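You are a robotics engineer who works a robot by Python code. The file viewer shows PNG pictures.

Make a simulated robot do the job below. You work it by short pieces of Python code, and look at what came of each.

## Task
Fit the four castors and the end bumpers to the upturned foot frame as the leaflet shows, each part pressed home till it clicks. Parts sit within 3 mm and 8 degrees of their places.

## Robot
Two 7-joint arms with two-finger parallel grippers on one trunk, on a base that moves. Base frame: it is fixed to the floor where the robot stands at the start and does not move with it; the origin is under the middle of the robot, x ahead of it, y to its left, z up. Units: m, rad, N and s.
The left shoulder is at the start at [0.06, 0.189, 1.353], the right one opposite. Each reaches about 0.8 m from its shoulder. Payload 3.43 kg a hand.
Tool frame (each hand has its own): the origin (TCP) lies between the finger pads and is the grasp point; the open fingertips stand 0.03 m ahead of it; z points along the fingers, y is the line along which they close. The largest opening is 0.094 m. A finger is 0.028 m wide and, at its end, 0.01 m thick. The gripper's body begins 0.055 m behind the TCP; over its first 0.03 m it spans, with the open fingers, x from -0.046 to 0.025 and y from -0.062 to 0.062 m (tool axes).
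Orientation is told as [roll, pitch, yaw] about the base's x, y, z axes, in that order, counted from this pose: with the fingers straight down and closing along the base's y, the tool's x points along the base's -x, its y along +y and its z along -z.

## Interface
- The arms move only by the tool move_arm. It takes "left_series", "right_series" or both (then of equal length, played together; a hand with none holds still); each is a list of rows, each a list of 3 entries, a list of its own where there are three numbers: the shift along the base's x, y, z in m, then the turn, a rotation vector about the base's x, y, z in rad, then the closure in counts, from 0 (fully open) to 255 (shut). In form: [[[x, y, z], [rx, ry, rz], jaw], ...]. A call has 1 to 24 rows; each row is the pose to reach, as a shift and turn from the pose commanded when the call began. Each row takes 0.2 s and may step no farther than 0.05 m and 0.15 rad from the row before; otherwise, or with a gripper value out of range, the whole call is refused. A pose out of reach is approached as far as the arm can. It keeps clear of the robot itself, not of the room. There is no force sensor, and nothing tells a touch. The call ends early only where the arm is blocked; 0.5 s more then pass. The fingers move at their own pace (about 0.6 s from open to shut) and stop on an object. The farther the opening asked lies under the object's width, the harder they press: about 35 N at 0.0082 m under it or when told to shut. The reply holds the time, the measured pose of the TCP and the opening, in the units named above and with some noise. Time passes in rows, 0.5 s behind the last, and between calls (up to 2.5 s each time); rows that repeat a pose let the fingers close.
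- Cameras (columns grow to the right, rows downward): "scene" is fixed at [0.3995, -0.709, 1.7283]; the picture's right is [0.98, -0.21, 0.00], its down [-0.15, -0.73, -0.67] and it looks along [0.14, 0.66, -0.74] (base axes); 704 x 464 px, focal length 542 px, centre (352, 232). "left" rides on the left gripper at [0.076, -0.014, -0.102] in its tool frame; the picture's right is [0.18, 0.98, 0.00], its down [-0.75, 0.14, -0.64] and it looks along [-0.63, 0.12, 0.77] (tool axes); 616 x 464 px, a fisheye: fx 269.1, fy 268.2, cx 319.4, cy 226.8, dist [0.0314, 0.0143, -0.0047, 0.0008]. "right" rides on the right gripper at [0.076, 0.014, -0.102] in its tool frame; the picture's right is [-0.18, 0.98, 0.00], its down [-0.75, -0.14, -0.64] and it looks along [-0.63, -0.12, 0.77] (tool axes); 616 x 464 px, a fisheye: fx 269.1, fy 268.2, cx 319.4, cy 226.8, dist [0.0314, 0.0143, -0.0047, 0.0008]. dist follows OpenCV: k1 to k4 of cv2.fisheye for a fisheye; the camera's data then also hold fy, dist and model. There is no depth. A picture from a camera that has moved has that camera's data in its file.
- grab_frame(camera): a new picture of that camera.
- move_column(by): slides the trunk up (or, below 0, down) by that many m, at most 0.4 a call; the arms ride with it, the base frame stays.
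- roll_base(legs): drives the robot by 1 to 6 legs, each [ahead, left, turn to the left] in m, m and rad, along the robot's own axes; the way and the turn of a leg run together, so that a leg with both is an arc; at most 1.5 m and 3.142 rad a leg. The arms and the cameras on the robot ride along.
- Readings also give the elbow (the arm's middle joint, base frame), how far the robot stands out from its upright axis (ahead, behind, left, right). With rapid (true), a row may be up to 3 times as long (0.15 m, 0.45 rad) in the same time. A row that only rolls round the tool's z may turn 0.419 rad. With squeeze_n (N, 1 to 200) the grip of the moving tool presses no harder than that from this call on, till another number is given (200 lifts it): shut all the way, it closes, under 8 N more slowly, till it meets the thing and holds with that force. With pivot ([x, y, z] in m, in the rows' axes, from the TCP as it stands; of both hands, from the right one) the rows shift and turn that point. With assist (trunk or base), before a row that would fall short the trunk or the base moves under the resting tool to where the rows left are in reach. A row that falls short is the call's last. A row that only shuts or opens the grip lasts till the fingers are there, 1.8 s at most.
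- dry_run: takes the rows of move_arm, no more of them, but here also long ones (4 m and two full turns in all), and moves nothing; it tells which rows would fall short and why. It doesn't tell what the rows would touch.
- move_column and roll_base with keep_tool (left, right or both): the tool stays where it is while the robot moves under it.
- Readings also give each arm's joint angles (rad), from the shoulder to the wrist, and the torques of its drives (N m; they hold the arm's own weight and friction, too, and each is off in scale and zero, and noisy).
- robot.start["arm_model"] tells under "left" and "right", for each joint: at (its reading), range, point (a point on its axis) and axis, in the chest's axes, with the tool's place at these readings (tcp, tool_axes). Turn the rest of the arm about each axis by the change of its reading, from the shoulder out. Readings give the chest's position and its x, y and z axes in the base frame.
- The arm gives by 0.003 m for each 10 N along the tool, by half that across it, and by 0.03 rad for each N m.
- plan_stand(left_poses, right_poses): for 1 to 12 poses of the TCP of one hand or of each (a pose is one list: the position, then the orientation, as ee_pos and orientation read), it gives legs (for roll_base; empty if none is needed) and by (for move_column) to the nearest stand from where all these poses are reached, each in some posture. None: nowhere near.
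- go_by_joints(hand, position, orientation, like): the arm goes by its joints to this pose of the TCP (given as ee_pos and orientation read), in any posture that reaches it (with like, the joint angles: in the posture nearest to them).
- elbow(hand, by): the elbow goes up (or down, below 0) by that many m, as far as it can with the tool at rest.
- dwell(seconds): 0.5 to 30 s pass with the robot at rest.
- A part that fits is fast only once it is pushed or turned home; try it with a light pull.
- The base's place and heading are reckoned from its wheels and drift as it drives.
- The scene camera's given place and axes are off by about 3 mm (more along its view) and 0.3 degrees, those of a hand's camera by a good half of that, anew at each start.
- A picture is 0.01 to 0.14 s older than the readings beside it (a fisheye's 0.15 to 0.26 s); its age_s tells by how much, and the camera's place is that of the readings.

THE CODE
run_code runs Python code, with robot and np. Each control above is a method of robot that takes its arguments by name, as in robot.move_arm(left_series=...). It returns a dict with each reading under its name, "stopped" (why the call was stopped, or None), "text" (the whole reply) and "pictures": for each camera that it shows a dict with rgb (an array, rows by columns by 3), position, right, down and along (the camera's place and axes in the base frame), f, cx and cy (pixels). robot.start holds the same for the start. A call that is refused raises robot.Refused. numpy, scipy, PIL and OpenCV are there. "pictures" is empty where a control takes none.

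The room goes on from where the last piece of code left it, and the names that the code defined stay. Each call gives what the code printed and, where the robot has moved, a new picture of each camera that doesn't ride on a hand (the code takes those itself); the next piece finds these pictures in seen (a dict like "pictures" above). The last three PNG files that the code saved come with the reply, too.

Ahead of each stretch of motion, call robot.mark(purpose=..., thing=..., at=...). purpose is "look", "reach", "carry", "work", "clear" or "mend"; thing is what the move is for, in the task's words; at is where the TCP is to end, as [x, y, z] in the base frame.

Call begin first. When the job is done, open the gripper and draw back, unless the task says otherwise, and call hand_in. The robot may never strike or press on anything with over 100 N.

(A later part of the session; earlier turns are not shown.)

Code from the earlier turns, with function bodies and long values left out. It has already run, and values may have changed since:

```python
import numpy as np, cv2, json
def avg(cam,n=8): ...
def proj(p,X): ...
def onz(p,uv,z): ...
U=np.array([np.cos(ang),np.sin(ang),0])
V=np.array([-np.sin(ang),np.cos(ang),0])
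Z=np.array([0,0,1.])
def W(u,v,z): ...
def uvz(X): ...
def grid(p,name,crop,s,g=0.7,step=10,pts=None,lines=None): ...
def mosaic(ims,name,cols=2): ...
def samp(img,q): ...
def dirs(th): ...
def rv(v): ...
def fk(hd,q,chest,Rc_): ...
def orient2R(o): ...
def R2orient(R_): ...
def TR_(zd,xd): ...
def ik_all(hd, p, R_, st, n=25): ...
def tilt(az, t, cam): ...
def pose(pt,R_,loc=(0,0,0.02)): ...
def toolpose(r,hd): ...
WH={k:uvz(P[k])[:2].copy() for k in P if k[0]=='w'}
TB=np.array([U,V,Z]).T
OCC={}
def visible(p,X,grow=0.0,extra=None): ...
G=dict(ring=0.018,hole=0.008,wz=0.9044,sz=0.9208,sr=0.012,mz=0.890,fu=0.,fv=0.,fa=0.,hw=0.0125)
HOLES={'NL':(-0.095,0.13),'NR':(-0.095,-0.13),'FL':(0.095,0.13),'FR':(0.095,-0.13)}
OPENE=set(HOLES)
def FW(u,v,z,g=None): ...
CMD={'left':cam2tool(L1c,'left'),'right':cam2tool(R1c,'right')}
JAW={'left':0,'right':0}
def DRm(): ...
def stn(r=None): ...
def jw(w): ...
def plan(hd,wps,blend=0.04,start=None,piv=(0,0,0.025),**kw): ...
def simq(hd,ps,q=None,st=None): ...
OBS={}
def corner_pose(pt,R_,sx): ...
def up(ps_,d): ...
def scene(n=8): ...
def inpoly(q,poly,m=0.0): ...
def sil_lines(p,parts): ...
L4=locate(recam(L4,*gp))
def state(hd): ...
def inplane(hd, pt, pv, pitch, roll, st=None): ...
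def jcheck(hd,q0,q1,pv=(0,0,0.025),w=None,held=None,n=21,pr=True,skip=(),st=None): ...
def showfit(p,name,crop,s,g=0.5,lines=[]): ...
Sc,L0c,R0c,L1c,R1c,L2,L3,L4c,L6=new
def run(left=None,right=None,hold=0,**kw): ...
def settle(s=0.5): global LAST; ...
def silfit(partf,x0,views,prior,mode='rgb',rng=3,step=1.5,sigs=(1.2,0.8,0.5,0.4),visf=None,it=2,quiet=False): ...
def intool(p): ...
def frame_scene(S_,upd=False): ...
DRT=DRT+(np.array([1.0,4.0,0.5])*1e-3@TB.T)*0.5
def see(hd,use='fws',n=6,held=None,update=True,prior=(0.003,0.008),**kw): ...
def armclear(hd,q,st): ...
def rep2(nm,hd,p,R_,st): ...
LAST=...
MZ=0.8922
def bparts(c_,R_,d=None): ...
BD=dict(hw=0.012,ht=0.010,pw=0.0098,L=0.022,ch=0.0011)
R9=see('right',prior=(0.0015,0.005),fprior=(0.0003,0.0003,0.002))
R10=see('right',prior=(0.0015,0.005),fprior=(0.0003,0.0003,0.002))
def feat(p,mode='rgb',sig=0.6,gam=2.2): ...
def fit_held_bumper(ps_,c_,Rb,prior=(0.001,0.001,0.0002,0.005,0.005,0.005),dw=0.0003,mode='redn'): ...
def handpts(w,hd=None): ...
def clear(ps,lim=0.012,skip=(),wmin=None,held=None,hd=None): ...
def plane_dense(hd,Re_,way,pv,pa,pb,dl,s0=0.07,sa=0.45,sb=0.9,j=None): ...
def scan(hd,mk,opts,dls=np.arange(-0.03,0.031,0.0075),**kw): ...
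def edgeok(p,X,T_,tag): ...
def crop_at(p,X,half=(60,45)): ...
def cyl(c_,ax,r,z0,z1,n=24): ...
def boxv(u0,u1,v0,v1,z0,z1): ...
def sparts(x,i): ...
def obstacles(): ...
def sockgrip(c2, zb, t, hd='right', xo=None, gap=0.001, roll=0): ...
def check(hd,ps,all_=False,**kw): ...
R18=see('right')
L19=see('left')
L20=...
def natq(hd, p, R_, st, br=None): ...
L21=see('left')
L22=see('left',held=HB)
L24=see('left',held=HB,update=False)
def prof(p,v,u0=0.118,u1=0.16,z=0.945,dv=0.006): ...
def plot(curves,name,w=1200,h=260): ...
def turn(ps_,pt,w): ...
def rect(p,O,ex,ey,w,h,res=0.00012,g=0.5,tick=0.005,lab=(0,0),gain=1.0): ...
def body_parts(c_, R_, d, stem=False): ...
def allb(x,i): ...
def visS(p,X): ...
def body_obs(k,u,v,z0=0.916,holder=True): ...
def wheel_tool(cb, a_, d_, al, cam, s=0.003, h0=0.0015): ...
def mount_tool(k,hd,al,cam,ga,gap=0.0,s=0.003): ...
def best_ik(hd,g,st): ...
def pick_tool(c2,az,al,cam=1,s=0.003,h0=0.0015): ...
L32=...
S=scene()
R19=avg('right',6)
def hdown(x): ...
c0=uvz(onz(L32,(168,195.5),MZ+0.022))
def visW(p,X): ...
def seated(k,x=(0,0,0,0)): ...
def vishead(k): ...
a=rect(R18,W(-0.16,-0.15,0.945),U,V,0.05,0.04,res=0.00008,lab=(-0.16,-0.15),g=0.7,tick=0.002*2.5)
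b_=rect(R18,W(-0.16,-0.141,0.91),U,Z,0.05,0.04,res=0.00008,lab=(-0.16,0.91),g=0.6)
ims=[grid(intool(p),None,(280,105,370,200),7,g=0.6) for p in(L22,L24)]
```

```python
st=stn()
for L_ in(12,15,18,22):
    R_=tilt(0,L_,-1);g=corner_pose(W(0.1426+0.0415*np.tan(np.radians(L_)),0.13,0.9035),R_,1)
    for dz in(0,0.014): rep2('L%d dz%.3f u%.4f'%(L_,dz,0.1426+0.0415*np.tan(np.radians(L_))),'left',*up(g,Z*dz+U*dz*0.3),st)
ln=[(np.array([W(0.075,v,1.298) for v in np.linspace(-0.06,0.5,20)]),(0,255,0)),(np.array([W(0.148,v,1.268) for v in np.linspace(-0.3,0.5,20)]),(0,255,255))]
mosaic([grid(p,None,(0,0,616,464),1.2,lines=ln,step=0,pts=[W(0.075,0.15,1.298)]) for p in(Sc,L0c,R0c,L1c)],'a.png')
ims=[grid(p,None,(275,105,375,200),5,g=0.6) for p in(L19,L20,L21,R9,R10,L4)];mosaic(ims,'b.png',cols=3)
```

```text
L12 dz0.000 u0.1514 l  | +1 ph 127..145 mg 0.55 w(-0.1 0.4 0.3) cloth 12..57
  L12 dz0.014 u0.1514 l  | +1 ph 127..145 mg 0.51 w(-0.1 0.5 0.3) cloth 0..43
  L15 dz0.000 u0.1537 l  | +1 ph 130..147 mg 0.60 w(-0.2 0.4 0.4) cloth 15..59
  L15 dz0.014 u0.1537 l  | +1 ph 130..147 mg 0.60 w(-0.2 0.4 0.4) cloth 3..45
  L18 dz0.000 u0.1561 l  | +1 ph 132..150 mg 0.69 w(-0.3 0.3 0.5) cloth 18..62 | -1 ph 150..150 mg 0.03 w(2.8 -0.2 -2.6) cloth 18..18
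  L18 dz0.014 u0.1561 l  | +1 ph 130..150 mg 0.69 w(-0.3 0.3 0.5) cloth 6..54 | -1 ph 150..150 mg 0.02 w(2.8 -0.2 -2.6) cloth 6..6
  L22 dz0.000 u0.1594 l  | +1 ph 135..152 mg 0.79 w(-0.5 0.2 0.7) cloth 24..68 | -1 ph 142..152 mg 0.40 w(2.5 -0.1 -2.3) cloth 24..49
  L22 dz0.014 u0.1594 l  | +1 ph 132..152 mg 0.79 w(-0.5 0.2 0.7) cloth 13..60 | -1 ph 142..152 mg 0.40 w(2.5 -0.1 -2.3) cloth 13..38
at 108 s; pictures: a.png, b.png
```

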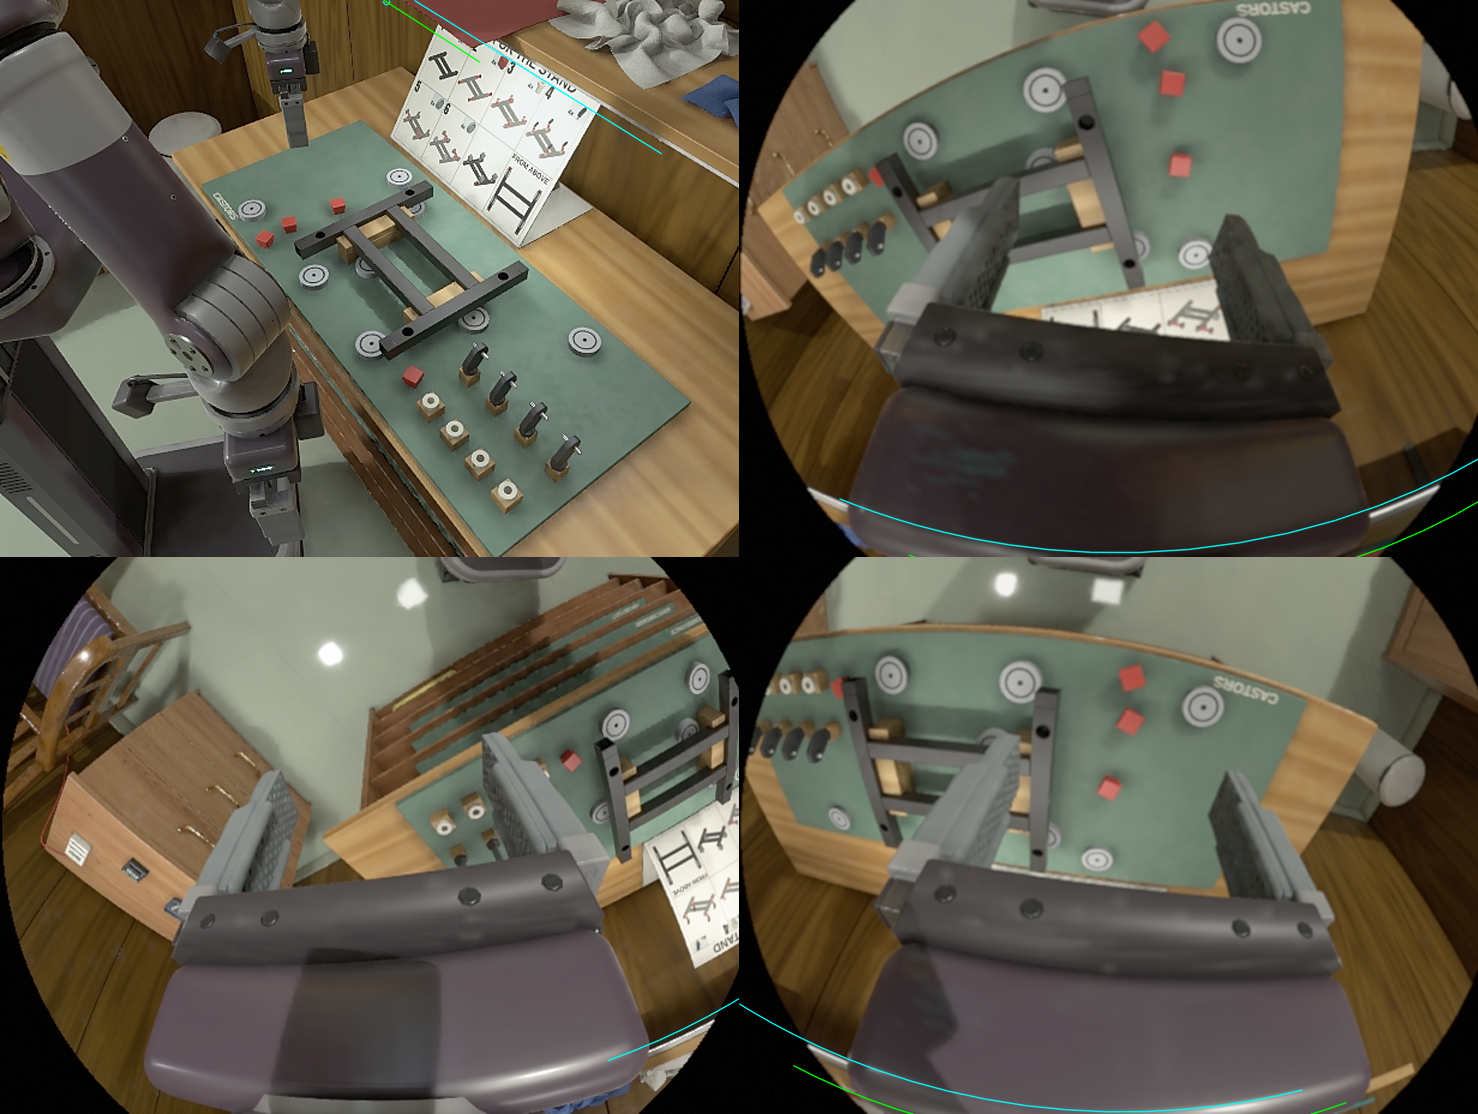

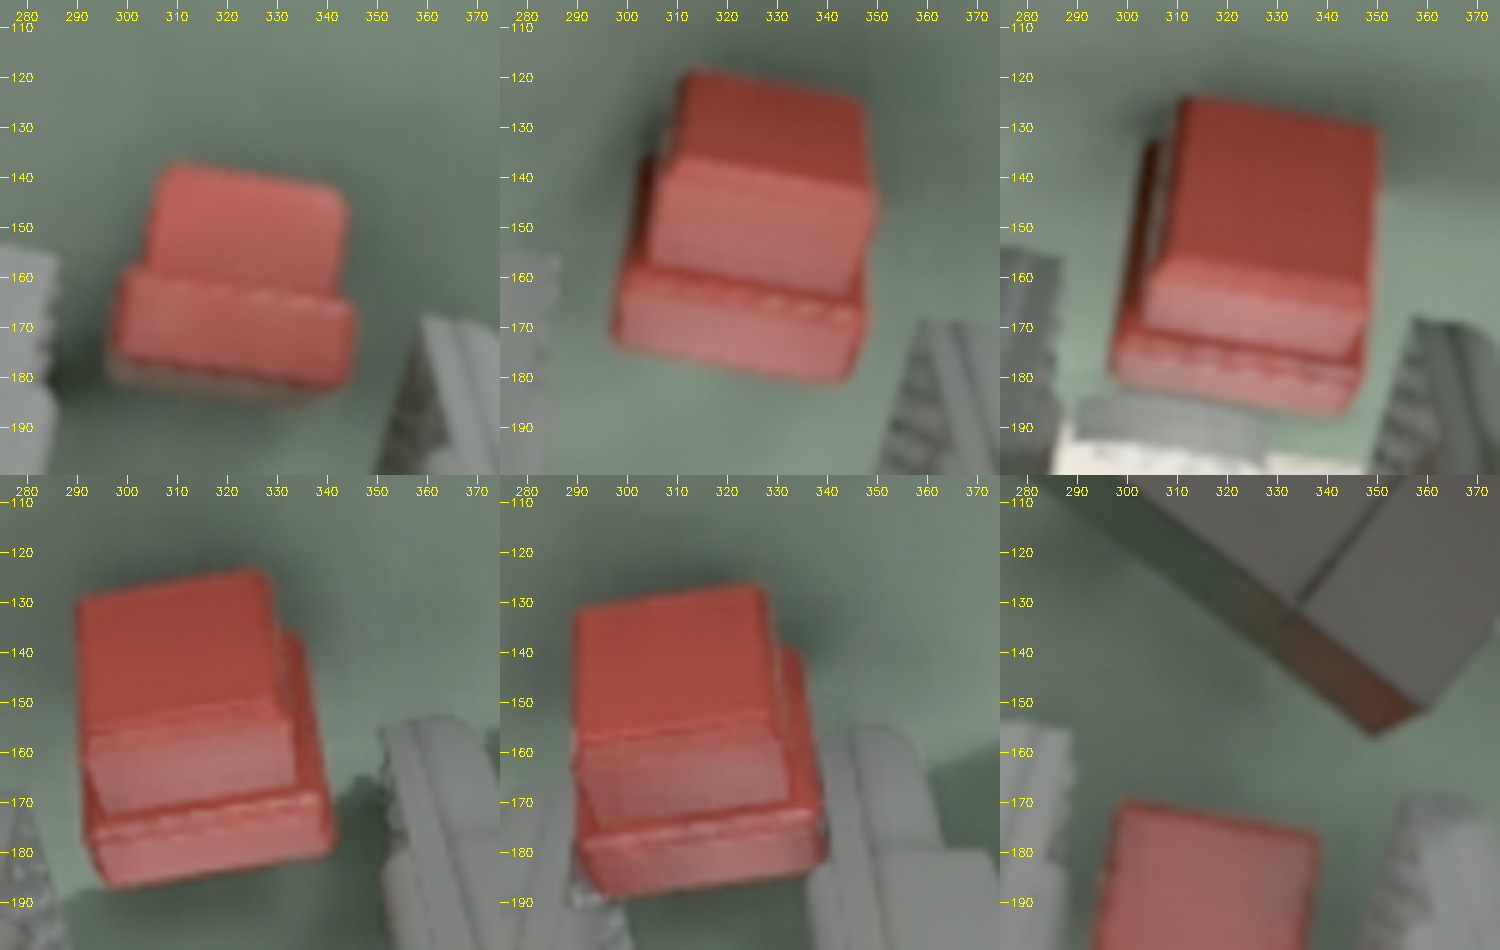

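```python
def angprof(p,c_,ax,rng=0.022,n=360):
    # rays in the vertical plane through the bumper axis; returns camera (s,z), ray angle, colour
    e=np.cross(Z,ax);o=p['position']-c_;cs=np.array([o@ax,o[2]]);a0=np.arctan2(0.012-cs[1],0.011-cs[0]);D=np.hypot(0.012-cs[1],0.011-cs[0])
    A=a0+np.linspace(-rng,rng,n)/D;img=np.asarray(p['rgb'],float);out=[]
    for a_ in A:
        s=cs+(D-0.005)*np.array([np.cos(a_),np.sin(a_)]);X=np.array([c_+ax*s[0]+Z*s[1]+e*d for d in np.linspace(-0.005,0.005,11)]);out.append(samp(img,proj(p,X)).mean(0))
    return cs,A,np.array(out),a0,D
AP={};curves=[]
cL=W(-0.0656,0.2208,MZ);aL=dirs(np.radians(178.2))[0]
c_,Rb=[np.array(k) for k in (R10['tool'][0]+R10['tool'][1]@np.array([0.0107,0.0005,0.0258]),R10['tool'][1]@np.array([0.9105,0.0074,-0.4133]))];aR=Rb*[1,1,0];aR/=np.linalg.norm(aR);cR=np.array([c_[0],c_[1],MZ]);print(uvz(c_),Rb@TB)
for nm,p,c_,ax in(('L19',L19,cL,aL),('L20',L20,cL,aL),('L21',L21,cL,aL),('R9',R9,cR,aR)):
    cs,A,C_,a0,D=angprof(p,c_,ax);AP[nm]=(cs,a0,D);curves.append((nm,((A-a0)*D,C_)));print(nm,cs,np.degrees(a0),D)
plot(curves,'a.png',w=1400)
```

```text
[-0.1173  0.0085  0.9051] [-0.9442  0.3292 -0.0053]
L19 [0.0202 0.162 ] -93.52132384421634 0.15031518013544354
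L20 [0.1113 0.1047] -137.24287750767624 0.13656528762117912
L21 [0.1368 0.0473] -164.33503544722257 0.13066569853188623
R9 [0.1149 0.1023] -139.0109823671441 0.13768567491653746
at 108 s; pictures: a.png
```

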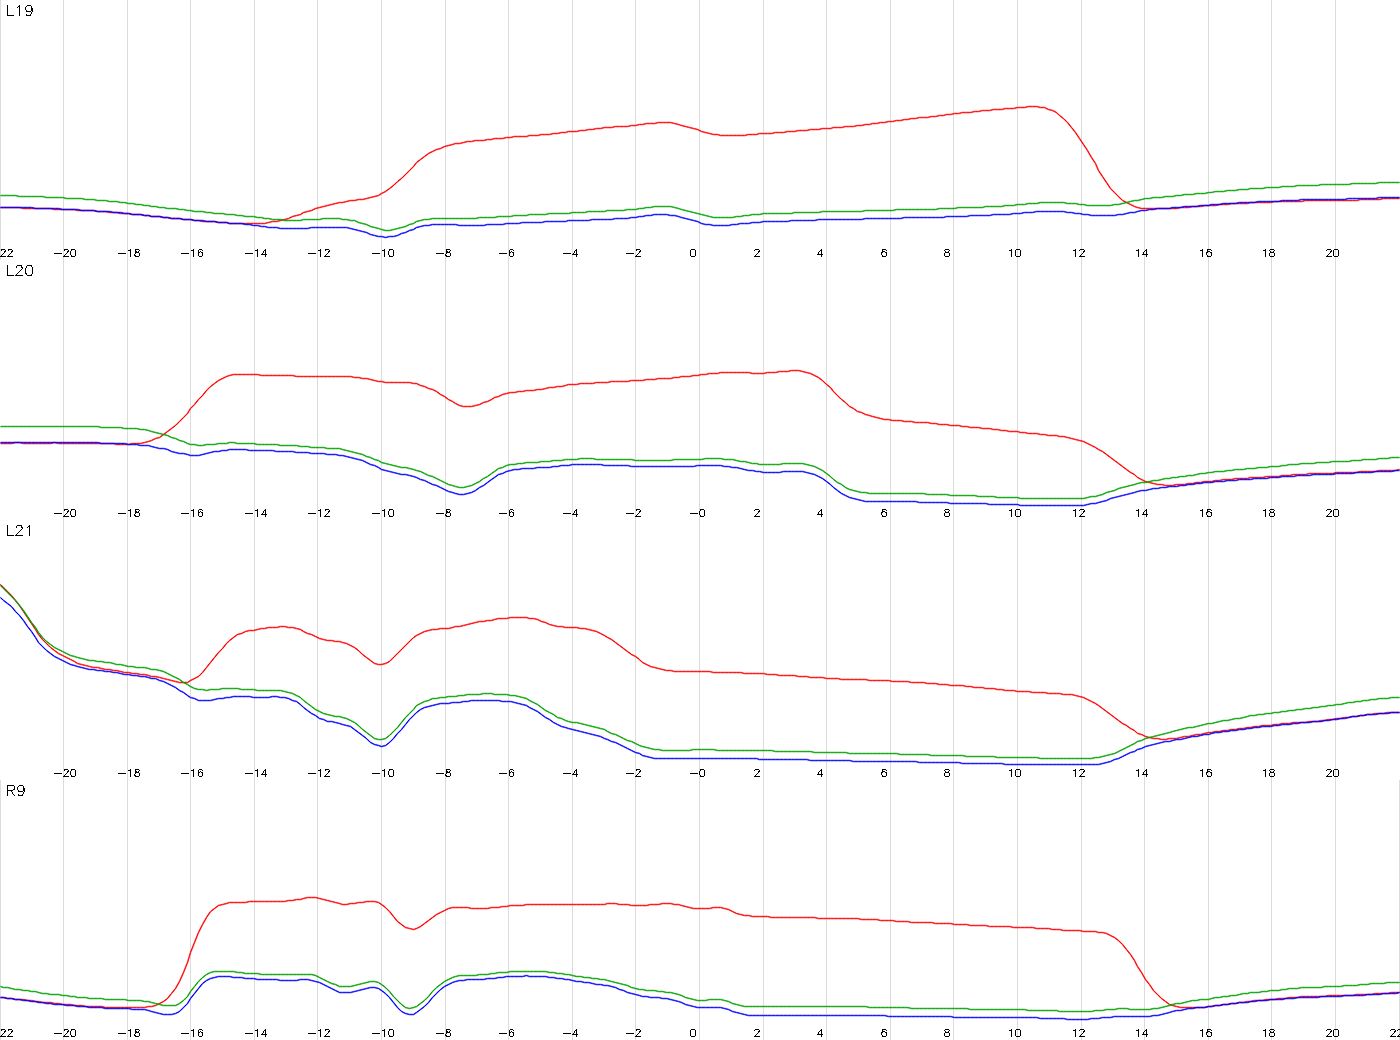

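```python
E={'rear':dict(L19=-9.2,L20=-16.0,L21=-15.3),'front':dict(L19=-0.3,L20=-9.4,L21=-11.5),'root':dict(L20=-6.6,L21=-9.3),'taper':dict(L20=1.5,L21=-4.7),'tiptop':dict(L19=12.4,L20=4.4,L21=-2.2),'tipbot':dict(L20=13.2,L21=13.2)}
PT={}
for k,o in E.items():
    A=[];b_=[]
    for nm,e in o.items():
        cs,a0,D=AP[nm];a_=a0+e*1e-3/D;n=np.array([-np.sin(a_),np.cos(a_)]);A.append(n);b_.append(n@cs)
    x,res,_,_=np.linalg.lstsq(np.array(A),np.array(b_),rcond=None);PT[k]=x*1e3;print(k,np.round(x*1e3,2),np.round((np.array(A)@x-b_)*1e3,2))
ang=lambda a,b:np.degrees(np.arctan2(*(PT[b]-PT[a])[::-1]))
print('head top',ang('rear','front'),'plug top',ang('root','taper'),'tip face',ang('tipbot','tiptop')-90,np.linalg.norm(PT['tipbot']-PT['tiptop']))
for t in(13,15,17):
    R2_=np.array([[np.cos(np.radians(t)),-np.sin(np.radians(t))],[np.sin(np.radians(t)),np.cos(np.radians(t))]]);Q={k:R2_@(v-PT['rear']) for k,v in PT.items()};print(t,{k:np.round(v,1).tolist() for k,v in Q.items()})
# R9 under the flat assumption
cs,a0,D=AP['R9']
for k,e,z in(('rear',-16,23.7),('front',-10.7,23.7),('root',-8.3,21.8),('tiptop',1.2,20.2),('tipbot',13.9,3.8)):
    a_=a0+e*1e-3/D;print(k,round((cs[0]+(z*1e-3-cs[1])/np.tan(a_))*1e3,2))
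```

```text
rear [ 3.49 26.27] [-0.  0. -0.]
front [11.32 23.96] [-0.13  0.28 -0.21]
root [12.38 21.77] [-0.  0.]
taper [20.81 19.21] [-0.  0.]
tiptop [23.18 17.6 ] [-0.09  0.17 -0.13]
tipbot [18.75  0.89] [0. 0.]
head top -16.461658130273207 plug top -16.890503241170894 tip face -14.858524681051406 17.29238602302826
13 {'rear': [0.0, 0.0], 'front': [8.2, -0.5], 'root': [9.7, -2.4], 'taper': [18.5, -3.0], 'tiptop': [21.1, -4.0], 'tipbot': [20.6, -21.3]}
15 {'rear': [0.0, 0.0], 'front': [8.2, -0.2], 'root': [9.7, -2.1], 'taper': [18.6, -2.3], 'tiptop': [21.3, -3.3], 'tipbot': [21.3, -20.6]}
17 {'rear': [0.0, 0.0], 'front': [8.2, 0.1], 'root': [9.8, -1.7], 'taper': [18.6, -1.7], 'tiptop': [21.4, -2.5], 'tipbot': [22.0, -19.8]}
rear -0.17
front 8.84
root 10.14
tiptop 22.08
tipbot 22.34
at 108 s; pictures: none, as the robot has not moved
```

```python
hd='left';pv=np.array([0,0,0.03]);BD.update(pw=0.01)
te=W(0.158,0.203,0.9245);RA=inplane(hd,te,pv,20,0);t0=CMD[hd][0]+CMD[hd][1]@pv
way=[(0.55,W(0.075,0.24,0.945)),(1,te)]
PL=scan(hd,lambda o,dl:plane_dense(hd,RA,way,pv,o[0],o[1],dl,s0=0.02,sa=0.4,sb=0.9,j=([0,1],[JAW[hd],jw(0.034)])),[(26,21)],vend=0.005)
check(hd,PL,all_=True)
```

```text
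(26, 21) 8 ++++...++
  use ((26, 21), np.float64(-0.01875))
    [ 0.2   0.96  0.47  2.09 -0.07 -0.9  -0.06] 0.0 0.0
    [ 0.12  0.97  0.43  2.   -0.02 -0.76 -0.03] 0.0 0.0
    [ 0.05  1.    0.39  1.89  0.03 -0.61 -0.01] 0.0 0.0
    [ 0.01  1.05  0.33  1.76  0.06 -0.45 -0.03] 0.0 0.0
    [-0.03  1.12  0.28  1.62  0.09 -0.29 -0.07] 0.0 0.0
    [-0.05  1.21  0.21  1.46  0.19 -0.13 -0.18] 0.0 0.0
    [-0.06  1.35  0.02  1.44  0.42 -0.03 -0.42] 0.0003 0.002
    [-0.06  1.48 -0.2   1.49  0.5   0.01 -0.5 ] 0.0012 0.008
left rows 8 q_end [-0.06  1.48 -0.2   1.49  0.5   0.01 -0.5 ] maxerr 0.0012 0.008 {'shelf': 0.067, 'cloth': 0.008} {} | every row is in reach
at 108 s; pictures: scene
```

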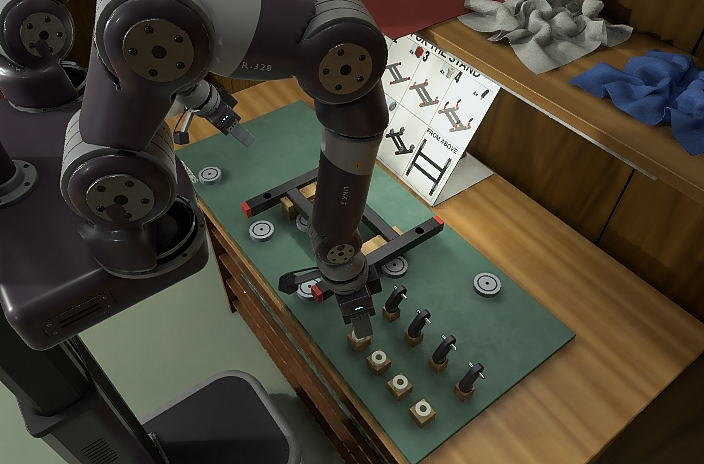

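```python
for (uM,tM) in((0.07,5),(0.085,8),(0.05,0)):
    te=W(uM,0.225,0.93);RA=inplane(hd,te,pv,tM,0)
    way=[(0.55,(t0+te)/2+Z*0.0),(1,te)]
    PL=scan(hd,lambda o,dl:plane_dense(hd,RA,way,pv,o[0],o[1],dl,s0=0.02,sa=0.4,sb=0.9,j=([0,1],[JAW[hd],jw(0.034)])),[(20,tM+2)],vend=0.008)
    if PL: check(hd,PL);rep2('M',hd,*PL[-1][:2],stn())
# what a lower trunk would give at the pick
for dz in(0,-0.08,-0.15):
    st2=(stn()[0]+Z*dz,stn()[1]);R_=tilt(0,18,-1);g=corner_pose(W(0.158,0.13,0.917),R_,1);rep2('dz %.2f'%dz,hd,*g,st2)
```

```text
(20, 7) 6 .++++....
  use ((20, 7), np.float64(-0.01125))
left rows 6 q_end [-0.03  1.34 -0.1   1.63 -0.    0.19  0.01] maxerr 0.0002 0.002 {'cloth': 0.015} {} | every row is in reach
  M l  | +1 ph 137..162 mg 0.71 w(-0.0 0.2 0.0) cloth 19..66
   (20, 10) 6 .++++....
  use ((20, 10), np.float64(-0.01125))
left rows 6 q_end [-0.03  1.35 -0.12  1.62 -0.01  0.14  0.01] maxerr 0.0026 0.021 {'cloth': 0.014} {} | every row is in reach
  M l  | +1 ph 137..162 mg 0.75 w(-0.0 0.2 0.0) cloth 17..65
   (20, 2) 6 ..++.....
  use ((20, 2), np.float64(-0.01125))
left rows 6 q_end [-0.03  1.33 -0.09  1.62 -0.    0.28  0.  ] maxerr 0.0011 0.006 {'cloth': 0.015} {} | every row is in reach
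  M l  | +1 ph 137..162 mg 0.66 w(-0.0 0.3 0.0) cloth 19..65
  dz 0.00 l  | +1 ph 130..150 mg 0.69 w(-0.3 0.3 0.5) cloth 9..56 | -1 ph 150..150 mg 0.03 w(2.8 -0.2 -2.6) cloth 9..9
  dz -0.08 l  | +1 ph 125..147 mg 0.65 w(-0.2 0.3 0.4) cloth 15..66
  dz -0.15 l  | +1 ph 117..142 mg 0.56 w(-0.2 0.4 0.4) cloth 27..80
at 108 s; pictures: scene
```

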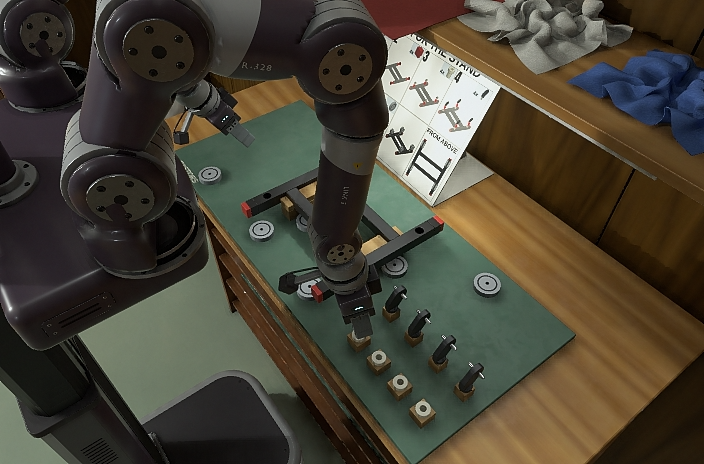

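```python
te=W(0.10,0.222,0.932);RA=inplane(hd,te,pv,33,0)
PL=plan(hd,[(*pose(te,RA,pv),jw(0.034))],vend=0.008)
if check(hd,PL):
    robot.mark(purpose='mend',thing='fallen end bumper',at=W(0.16,0.13,0.93).tolist())
    run(left=PL);print(LAST['left_elbow'])
    for mg,q,ph in ik_all(hd,*CMD[hd],stn())[::2]:
        if q[5]<0 and abs(q[4])<1: print(round(ph),np.round(q,2),np.round(fk(hd,q,*stn())[2][3],3))
```

```text
left rows 6 q_end [-0.03  1.15  0.36  1.62  0.   -0.56 -0.  ] maxerr 0.0000 0.000 {'cloth': 0.059} {} | every row is in reach
left t=109.8 uvz [0.0864 0.2226 0.9539] read-cmd mm [ 2.7  0.2 -3.2] mrad [-10.   8.  -4.] w 0.0342 q [-0.03  1.2   0.26  1.67 -0.02 -0.56  0.02] chest z 1.3581
[0.3786, 0.2329, 1.398]
155 [-0.03  0.65  1.59  0.46 -0.   -0.14  0.  ] [0.278 0.179 1.359]
160 [-0.03  0.68  1.42  0.69 -0.   -0.23  0.  ] [0.297 0.187 1.371]
165 [-0.03  0.75  1.22  0.91 -0.   -0.32  0.  ] [0.317 0.195 1.381]
170 [-0.03  0.85  0.99  1.14 -0.   -0.4   0.  ] [0.338 0.204 1.389]
175 [-0.03  0.98  0.69  1.38 -0.   -0.49  0.  ] [0.359 0.213 1.395]
180 [-0.03  1.2   0.25  1.69 -0.   -0.58  0.  ] [0.381 0.222 1.399]
at 110 s; pictures: scene
```

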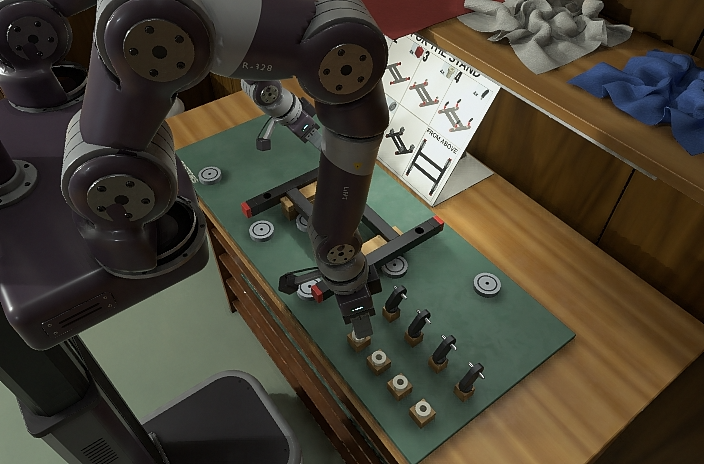

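```python
LAST=robot.elbow(hand='left',by=-0.02);state('left');print(LAST['stopped'],LAST['left_elbow'],[l for l in LAST['text'].split('\n') if not l.split(':')[0] in robot.start])
te=W(0.158,0.203,0.9245);RA=inplane(hd,te,pv,18,0);t0=CMD[hd][0]+CMD[hd][1]@pv
way=[(0.5,(t0+te)/2),(1,te)]
PL=scan(hd,lambda o,dl:plane_dense(hd,RA,way,pv,o[0],o[1],dl,s0=0.02,sa=0.2,sb=0.9),[(30,19.5)],vend=0.005)
if PL: check(hd,PL,all_=True)
```

```text
left t=111.0 uvz [0.0864 0.2227 0.954 ] read-cmd mm [ 2.8  0.3 -3.1] mrad [-8.  6. -3.] w 0.0342 q [-0.03  1.2   0.26  1.67 -0.02 -0.56  0.02] chest z 1.3581
None [0.3786, 0.2329, 1.398] []
   (30, 19.5) 4 +++++....
  use ((30, 19.5), np.float64(-0.015))
    [-0.05  1.2   0.25  1.62  0.04 -0.46 -0.03] 0.0 0.0
    [-0.06  1.25  0.18  1.48  0.1  -0.2  -0.09] 0.0 0.0
    [-0.07  1.44 -0.15  1.52  0.54 -0.02 -0.54] 0.0014 0.008
    [-0.06  1.48 -0.19  1.45  0.01  0.09 -0.01] 0.0005 0.002
left rows 4 q_end [-0.06  1.48 -0.19  1.45  0.01  0.09 -0.01] maxerr 0.0014 0.008 {'shelf': 0.061, 'cloth': 0.003} {} | every row is in reach
at 111 s; pictures: scene
```

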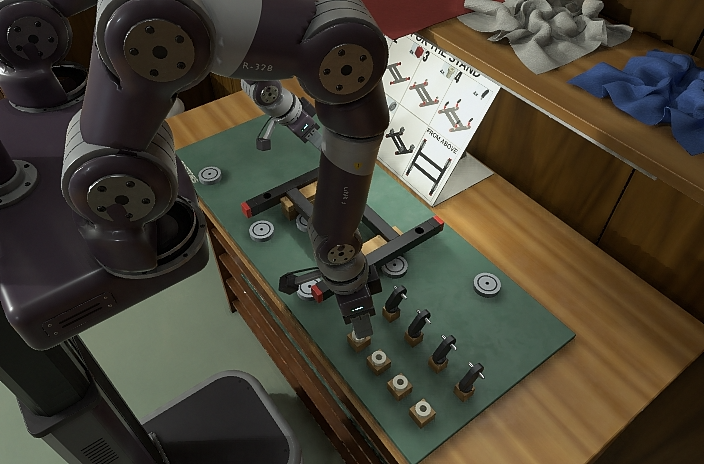

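```python
print(LAST['text'][:600])
q0=np.array(LAST['left_joint angles']);st=stn()
gA=pose(W(0.158,0.203,0.9245),RA,pv)
for mg,q,ph in ik_all(hd,*gA,st):
    if q[5]>0 and abs(q[4])<1:
        T_=np.array([uvz((lambda t:t[0]+t[1]@pv)(fk(hd,q0+(q-q0)*s,*st))) for s in np.linspace(0,1,11)])
        print(round(ph),np.round(q,2),'zmin %.3f umax %.3f'%(T_[:,2].min(),T_[:,0].max()),round(armclear(hd,q,st)['cloth'],3))
for dz in(-0.08,-0.14):
    q=q0
    for s in np.linspace(0,1,8)[1:]: st2=(st[0]+Z*dz*s,st[1]);q=simq(hd,[(*CMD[hd],0)],q=q,st=st2)[-1][0]
    o=simq(hd,PL,q=q,st=st2);print(dz,np.round(q,2),np.round(o[-1][0],2),armclear(hd,o[-1][0],st2)['cloth'])
```

```text
clock: 111.0
left_ee_pos: [0.5152, 0.2863, 0.9539]
left_orientation: [-0.01, -0.57, 0.411]
left_gripper_width: 0.0342
left_joint angles: [-0.028, 1.196, 0.264, 1.67, -0.021, -0.559, 0.017]
left_joint torques: [-0.46, -15.15, -7.57, -1.51, -0.04, -0.7, 0.0]
left_elbow: [0.3786, 0.2329, 1.398]
right_ee_pos: [0.5113, -0.2176, 0.9787]
right_orientation: [0.002, -0.164, 0.074]
right_gripper_width: 0.0377
right_joint angles: [0.365, 0.471, 1.162, 1.66, -0.003, -0.321, 0.005]
right_joint torques: [-0.31, -6.35, -3.5, -0.04, -0.05, -0.12, -0.01]
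right_elbow: [0.4793, -0.2207, 1.4543]
trunk travel left
135 [-0.06  1.05  1.17  0.14  0.    0.47 -0.  ] zmin 0.903 umax 0.161 0.054
138 [-0.06  1.03  1.12  0.25  0.    0.43 -0.  ] zmin 0.906 umax 0.159 0.048
140 [-0.06  1.03  1.05  0.37  0.    0.38 -0.  ] zmin 0.909 umax 0.158 0.043
142 [-0.06  1.04  0.96  0.48  0.    0.34 -0.  ] zmin 0.912 umax 0.158 0.038
145 [-0.06  1.05  0.87  0.61  0.    0.29 -0.  ] zmin 0.914 umax 0.158 0.032
148 [-0.06  1.08  0.76  0.73  0.    0.25 -0.  ] zmin 0.916 umax 0.158 0.027
150 [-0.06  1.13  0.62  0.87  0.    0.21 -0.  ] zmin 0.917 umax 0.158 0.021
152 [-0.06  1.19  0.46  1.02  0.    0.16 -0.  ] zmin 0.919 umax 0.158 0.015
155 [-0.06  1.28  0.23  1.19  0.    0.12 -0.  ] zmin 0.920 umax 0.158 0.008
-0.08 [-0.03  0.88  0.37  1.79  0.   -0.48 -0.  ] [-0.07  1.23 -0.14  1.59 -0.01  0.15  0.01] 0.01204527601725277
-0.14 [-0.03  0.71  0.34  1.9   0.   -0.38 -0.  ] [-0.07  1.07 -0.14  1.66 -0.    0.24  0.01] 0.024294821295167295
at 111 s; pictures: none, as the robot has not moved
```

```python
def go_joints(hd,g,like):
    global LAST
    t=DRm().T@(g[0]-DRT);o=R2orient(DRm().T@g[1])
    LAST=robot.go_by_joints(hand=hd,position=[float(x) for x in t],orientation=[float(x) for x in o],like=[float(x) for x in like]);CMD[hd]=(g[0].copy(),g[1].copy());state(hd);print(LAST['stopped'])
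gA=pose(W(0.156,0.203,0.936),RA,pv)
c_=[(abs(ph-141),q) for mg,q,ph in ik_all(hd,*gA,st) if q[5]>0 and abs(q[4])<1];qA=min(c_,key=lambda t:t[0])[1];print(np.round(qA,2))
jcheck(hd,q0,qA,pv=pv)
print(np.abs(orient2R(R2orient(gA[1]))-gA[1]).max(),np.abs(toolpose(LAST,hd)[1]-orient2R(LAST['left_orientation'])).max())
```

```text
[-0.06  0.97  1.08  0.39  0.    0.38  0.  ]
[[0.101, 0.222, 0.932], [0.112, 0.22, 0.926], [0.122, 0.219, 0.921], [0.13, 0.217, 0.918], [0.138, 0.215, 0.916], [0.144, 0.214, 0.916], [0.149, 0.212, 0.917], [0.153, 0.21, 0.919], [0.155, 0.208, 0.923], [0.156, 0.206, 0.929], [0.156, 0.204, 0.936]]
  len 0.076 rot 15 {'cloth': 0.038} {'fing-w4': (4.8, 9), 'fing-mat': (17.1, 9), 'fing-t1': (29.1, 20)}
1.1102230246251565e-16 0.0
at 111 s; pictures: none, as the robot has not moved
```

```python
for (uA,zA,tA,phA) in((0.15,0.955,20,141),(0.145,0.955,18,143),(0.14,0.955,18,145),(0.15,0.95,20,146)):
    te=W(uA,0.20,zA);gA=pose(te,inplane(hd,te,pv,tA,0),pv)
    qA=min([(abs(ph-phA),q) for mg,q,ph in ik_all(hd,*gA,st) if q[5]>0 and abs(q[4])<1],key=lambda t:t[0])[1];print(uA,zA,tA,np.round(qA,2));jcheck(hd,q0,qA,pv=pv,pr=False)
    R_=tilt(0,18,-1);wp=[corner_pose(W(0.16,0.19,0.919),R_,1),corner_pose(W(0.16,0.13,0.918),R_,1),corner_pose(W(0.156,0.13,0.9035),R_,1)]
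    o=simq(hd,plan(hd,wp,start=(*gA,JAW[hd])),q=qA);print('   ',np.round(o[-1][0],2),min(armclear(hd,k[0],st)['cloth'] for k in o))
```

```text
0.15 0.955 20 [-0.07  0.84  1.21  0.39  0.    0.35 -0.  ]
  len 0.078 rot 13 {'cloth': 0.038} {'fing-w4': (13.0, 6), 'fing-mat': (25.3, 6)}
    [-0.23  1.23  0.7   0.54 -0.19  0.37  0.39] 0.03247256830404264
0.145 0.955 18 [-0.07  0.85  1.1   0.53  0.    0.34 -0.  ]
  len 0.070 rot 15 {'cloth': 0.03} {'fing-w4': (14.9, 6), 'fing-mat': (27.1, 5)}
    [-0.23  1.24  0.68  0.57 -0.19  0.36  0.39] 0.028905170904663824
0.14 0.955 18 [-0.07  0.84  1.06  0.63  0.    0.29 -0.  ]
  len 0.063 rot 15 {'cloth': 0.03} {'fing-w4': (16.7, 6), 'fing-mat': (28.7, 5)}
    [-0.23  1.24  0.66  0.59 -0.2   0.35  0.4 ] 0.027714302911919078
0.15 0.95 20 [-0.07  0.88  1.04  0.61  0.    0.26 -0.  ]
  len 0.068 rot 13 {'cloth': 0.033} {'fing-w4': (15.0, 6), 'fing-mat': (27.2, 6)}
    [-0.23  1.24  0.65  0.6  -0.2   0.35  0.4 ] 0.02815769505584676
at 111 s; pictures: none, as the robot has not moved
```

```python
te=W(0.15,0.20,0.956);gA=pose(te,inplane(hd,te,pv,20,0),pv)
qA=min([(abs(ph-142),q) for mg,q,ph in ik_all(hd,*gA,st) if q[5]>0 and abs(q[4])<1],key=lambda t:t[0])[1]
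go_joints(hd,gA,qA);settle();print(armclear(hd,np.array(LAST['left_joint angles']),stn()))
L33=see('left');ims=[];res=[]
for yaw in(-0.4,-0.1,0.2):
    y=silfit(lambda x,i:bparts(*hdown(x)),[0.154,0.129,yaw],[L32,L33],[0.004,0.004,0.3],rng=5,mode='redn',visf=visW,step=1.0);print(y[:2],np.degrees(y[2]));res.append(y)
    ims.append(grid(L33,None,crop_at(L33,W(0.154,0.13,0.903),(40,35)),6,lines=sil_lines(L33,bparts(*hdown(y)))))
mosaic(ims,'a.png',cols=3);showfit(L33,'b.png',(0,0,616,300),2,g=0.7);
```

```text
left t=113.5 uvz [0.1385 0.1996 0.9843] read-cmd mm [-1.2 -1.1  0.1] mrad [-1.  2.  2.] w 0.0342 q [-0.07  1.23  0.09  1.46 -0.02  0.02  0.02] chest z 1.357
None
{'shelf': np.float64(0.06386120196479525), 'cloth': np.float64(0.005818396599292605), 'leaf': np.float64(0.1350308587642031), 'chest': np.float64(0.2874550852215071)}
  locate bot 16/16 end 3/10 hole 28/28 top 38/41 w4 52/52 w4o 20/20 w6 17/17 w6o 4/4 | med 0.21 sd [0.32 0.26 0.2  2.82 3.68 2.09] frame [-0.39 -0.8  -3.81]
  seen-cmd mm [-0.05 -0.19  0.93] mrad [11.  2. -1.] | seen-read [1.2 0.6 0.9] [12. -1. -3.]
  sil 38/76 med 0.19 sd [ 0.11  0.24 24.05]
[0.1553 0.1292] -4.906854837897085
  sil 64/66 med 0.17 sd [ 0.1   0.07 10.18]
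[0.1557 0.1284] -0.6522708444738198
  sil 65/67 med 0.18 sd [ 0.1   0.07 10.15]
[0.1557 0.1284] -0.7280409671702044
at 114 s; pictures: scene, a.png, b.png
```

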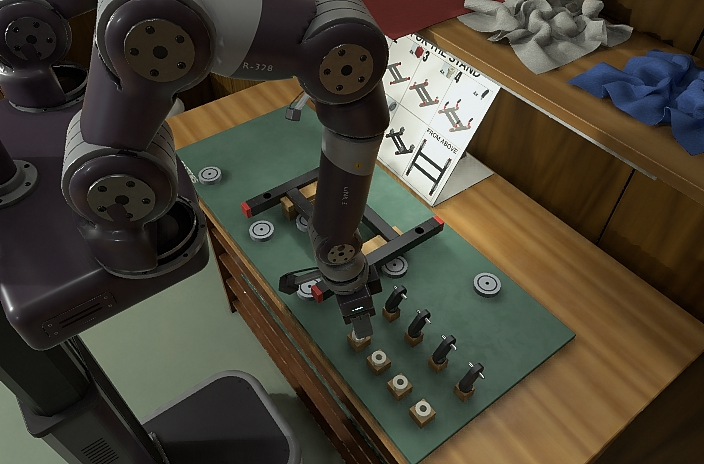

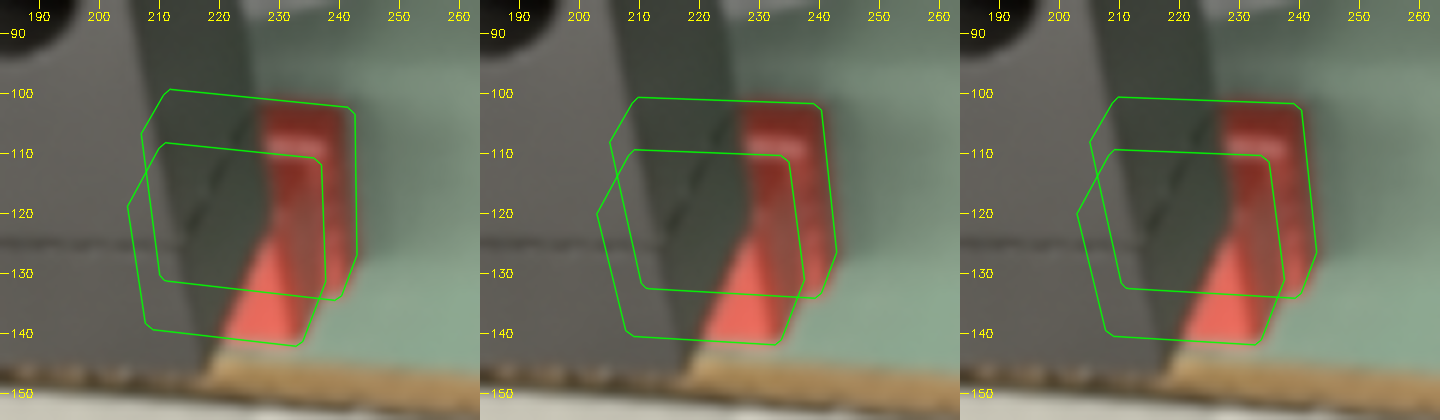

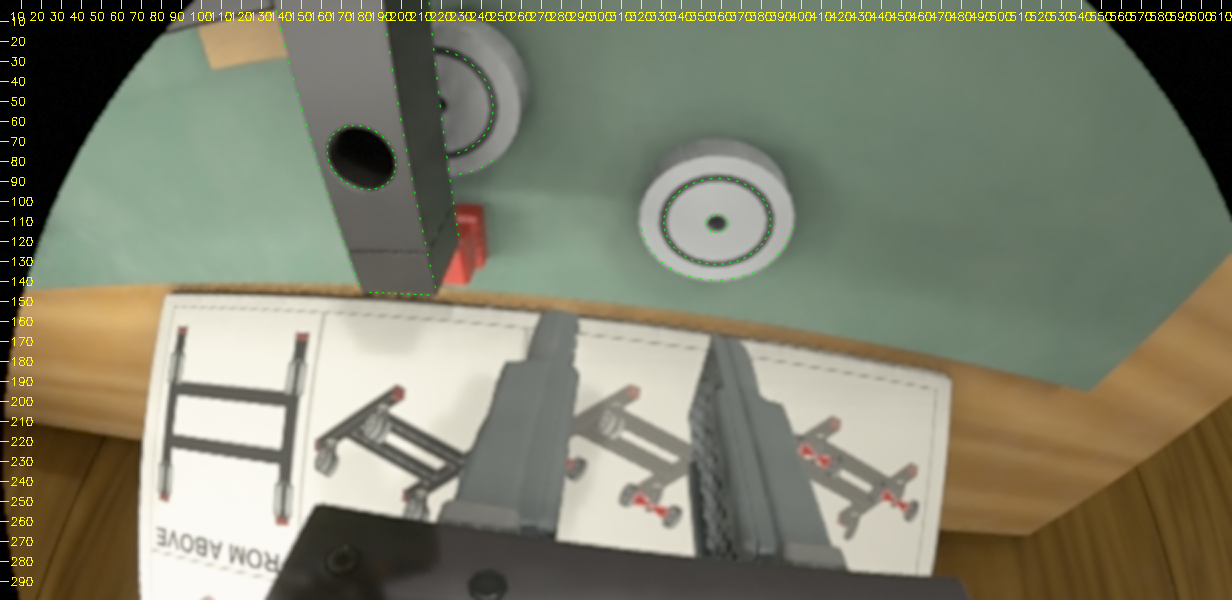

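```python
S2_=scene();mosaic([grid(p,None,(300,0,520,70),5,step=0) for p in(S,S2_)],'a.png',cols=1)
yB=res[1];BP=hdown(yB);OBS['fb']=('box',[yB[0]-0.01,yB[1]-0.01,0.89],[yB[0]+0.01,yB[1]+0.01,0.9142]);OBS['fbh']=('box',[yB[0]-0.012,yB[1]-0.012,0.89],[yB[0]+0.012,yB[1]+0.012,0.9022])
def cp(u,v,z,L_,az=-0.7): return corner_pose(W(u,v,z),tilt(az,L_,-1),1)
for L1_,L3_ in((28,18),(24,18),(21,18)):
    wp=[cp(0.155,0.187,0.925,L1_),cp(0.160,0.165,0.9205,L1_),cp(0.160,yB[1],0.920,L1_),cp(0.1565,yB[1],0.9085,L3_)]
    PL=plan(hd,wp,blend=0.012,vend=0.003,vmax=0.02,piv=(0.014,0,0.03));check(hd,PL,all_=True)
```

```text
[-0.08  1.1   0.43  1.2   0.01  0.    0.02] 0.0011 0.019
    [-0.11  1.23  0.27  1.3   0.3  -0.14 -0.22] 0.0 0.0
    [-0.15  1.28  0.23  1.28  0.44 -0.15 -0.32] 0.0 0.0
    [-0.19  1.32  0.17  1.29  0.59 -0.15 -0.43] 0.0 0.0
    [-0.23  1.35  0.11  1.31  0.74 -0.15 -0.55] 0.0 0.0
    [-0.23  1.54 -0.2   1.38  2.2  -0.1  -2.  ] 0.0017 0.006
    [-0.23  1.54 -0.15  1.25  2.82 -0.2  -2.62] 0.0 0.0
left rows 7 q_end [-0.23  1.54 -0.15  1.25  2.82 -0.2  -2.62] maxerr 0.0017 0.019 {'shelf': 0.062, 'cloth': 0.011} {'fing-t1': (5.3, 2), 'fing-fb': (6.1, 3), 'fing-fbh': (8.7, 6)} | every row is in reach
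    [-0.09  1.11  0.41  1.2  -0.35  0.06  0.38] 0.0001 0.001
    [-0.11  1.08  0.62  0.97 -0.48  0.07  0.55] 0.0 0.0
    [-0.14  1.1   0.67  0.86 -0.51  0.1   0.61] 0.0 0.0
    [-0.17  1.12  0.67  0.82 -0.52  0.13  0.66] 0.0 0.0
    [-0.21  1.13  0.68  0.79 -0.54  0.16  0.71] 0.0 0.0
    [-0.23  1.22  0.52  0.85 -0.39  0.2   0.59] 0.0 0.0
    [-0.23  1.3   0.41  0.86 -0.24  0.27  0.43] 0.0 0.0
left rows 7 q_end [-0.23  1.3   0.41  0.86 -0.24  0.27  0.43] maxerr 0.0001 0.001 {'shelf': 0.068, 'cloth': 0.012} {'fing-t1': (6.6, 6), 'fing-fb': (6.0, 4), 'fing-fbh': (8.7, 6)} | every row is in reach
    [-0.09  1.18  0.26  1.29 -0.31  0.06  0.33] 0.0 0.001
    [-0.1   1.22  0.31  1.18 -0.35  0.08  0.42] 0.0 0.0
    [-0.13  1.25  0.32  1.1  -0.37  0.11  0.48] 0.0 0.0
    [-0.17  1.26  0.34  1.05 -0.39  0.14  0.52] 0.0 0.0
    [-0.2   1.26  0.36  1.01 -0.42  0.16  0.59] 0.0 0.0
    [-0.23  1.3   0.32  0.99 -0.37  0.2   0.56] 0.0 0.0
    [-0.23  1.35  0.27  0.98 -0.27  0.25  0.46] 0.0 0.0
left rows 7 q_end [-0.23  1.35  0.27  0.98 -0.27  0.25  0.46] maxerr 0.0000 0.001 {'shelf': 0.063, 'cloth': 0.006} {'fing-t1': (6.6, 6), 'fing-fb': (6.0, 4), 'fing-fbh': (8.7, 6)} | every row is in reach
at 114 s; pictures: scene, a.png
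```

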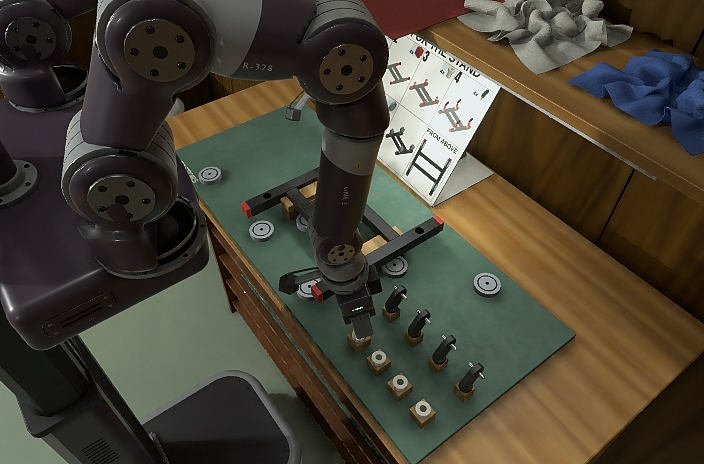

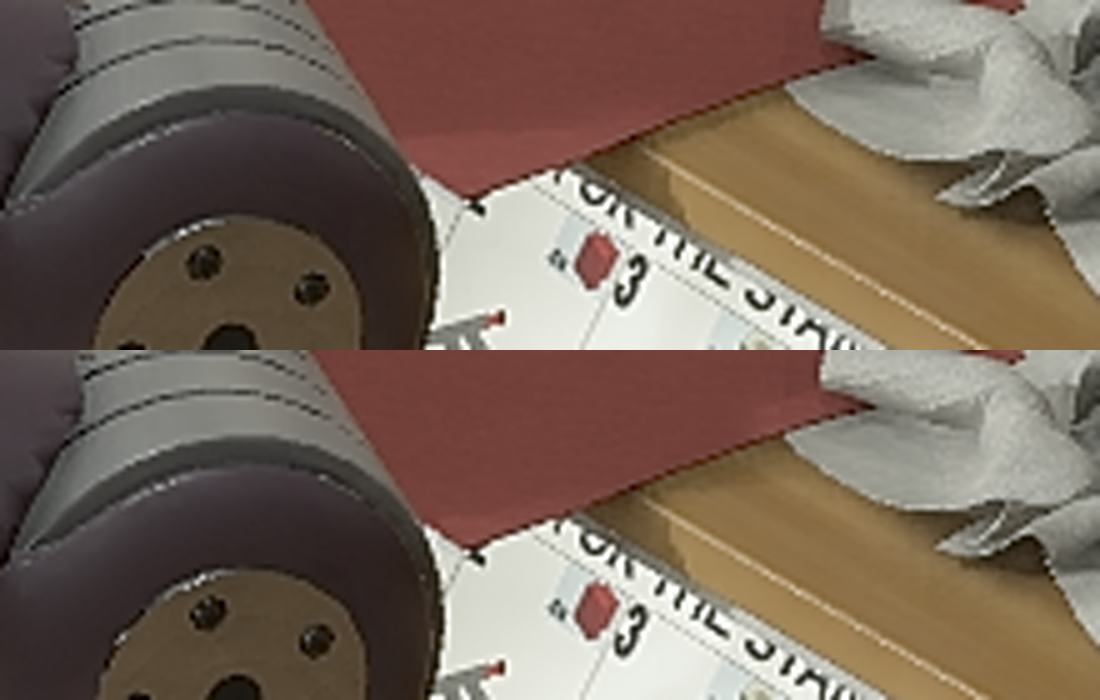

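```python
wp=[cp(0.153,0.19,0.925,23),cp(0.160,0.165,0.9205,23.5),cp(0.160,yB[1],0.920,23.5),cp(0.1565,yB[1],0.9085,18)]
PL=plan(hd,wp,blend=0.012,vend=0.003,vmax=0.02,piv=(0.014,0,0.03))
if check(hd,PL):
    run(left=PL);settle();print(armclear(hd,np.array(LAST['left_joint angles']),stn()))
    L34=see('left');print('corner',uvz(CMD[hd][0]+CMD[hd][1]@[0.014,0,0.03]))
    showfit(L34,'b.png',(150,0,530,260),3,g=0.7,lines=[(l,(255,255,0)) for l in sil_lines(L34,bparts(*BP))])
```

```text
left rows 7 q_end [-0.23  1.31  0.38  0.88 -0.25  0.27  0.44] maxerr 0.0001 0.001 {'shelf': 0.067, 'cloth': 0.01} {'fing-t1': (6.3, 2), 'fing-fb': (6.0, 4), 'fing-fbh': (8.7, 6)} | every row is in reach
left t=116.3 uvz [0.1621 0.1264 0.9394] read-cmd mm [ 1.6 -1.9 -1.9] mrad [-10.  -2.   2.] w 0.0342 q [-0.22  1.66 -0.38  1.36  2.86 -0.2  -2.66] chest z 1.357
{'shelf': np.float64(0.06329326406336028), 'cloth': np.float64(0.01197136260850818), 'leaf': np.float64(0.09240168181219496), 'chest': np.float64(0.2653557303747147)}
  locate end 10/10 hole 21/28 top 28/36 w4 52/52 w4b 14/14 w4o 36/36 | med 0.13 sd [0.16 0.24 0.15 1.79 2.65 1.86] frame [ 0.23 -0.   -5.46]
  seen-cmd mm [ 2.27  0.69 -3.21] mrad [-2. -6.  4.] | seen-read [ 1.1  2.2 -0.3] [ 7. -4.  4.]
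corner [0.1588 0.129  0.9052]
at 117 s; pictures: scene, b.png
```

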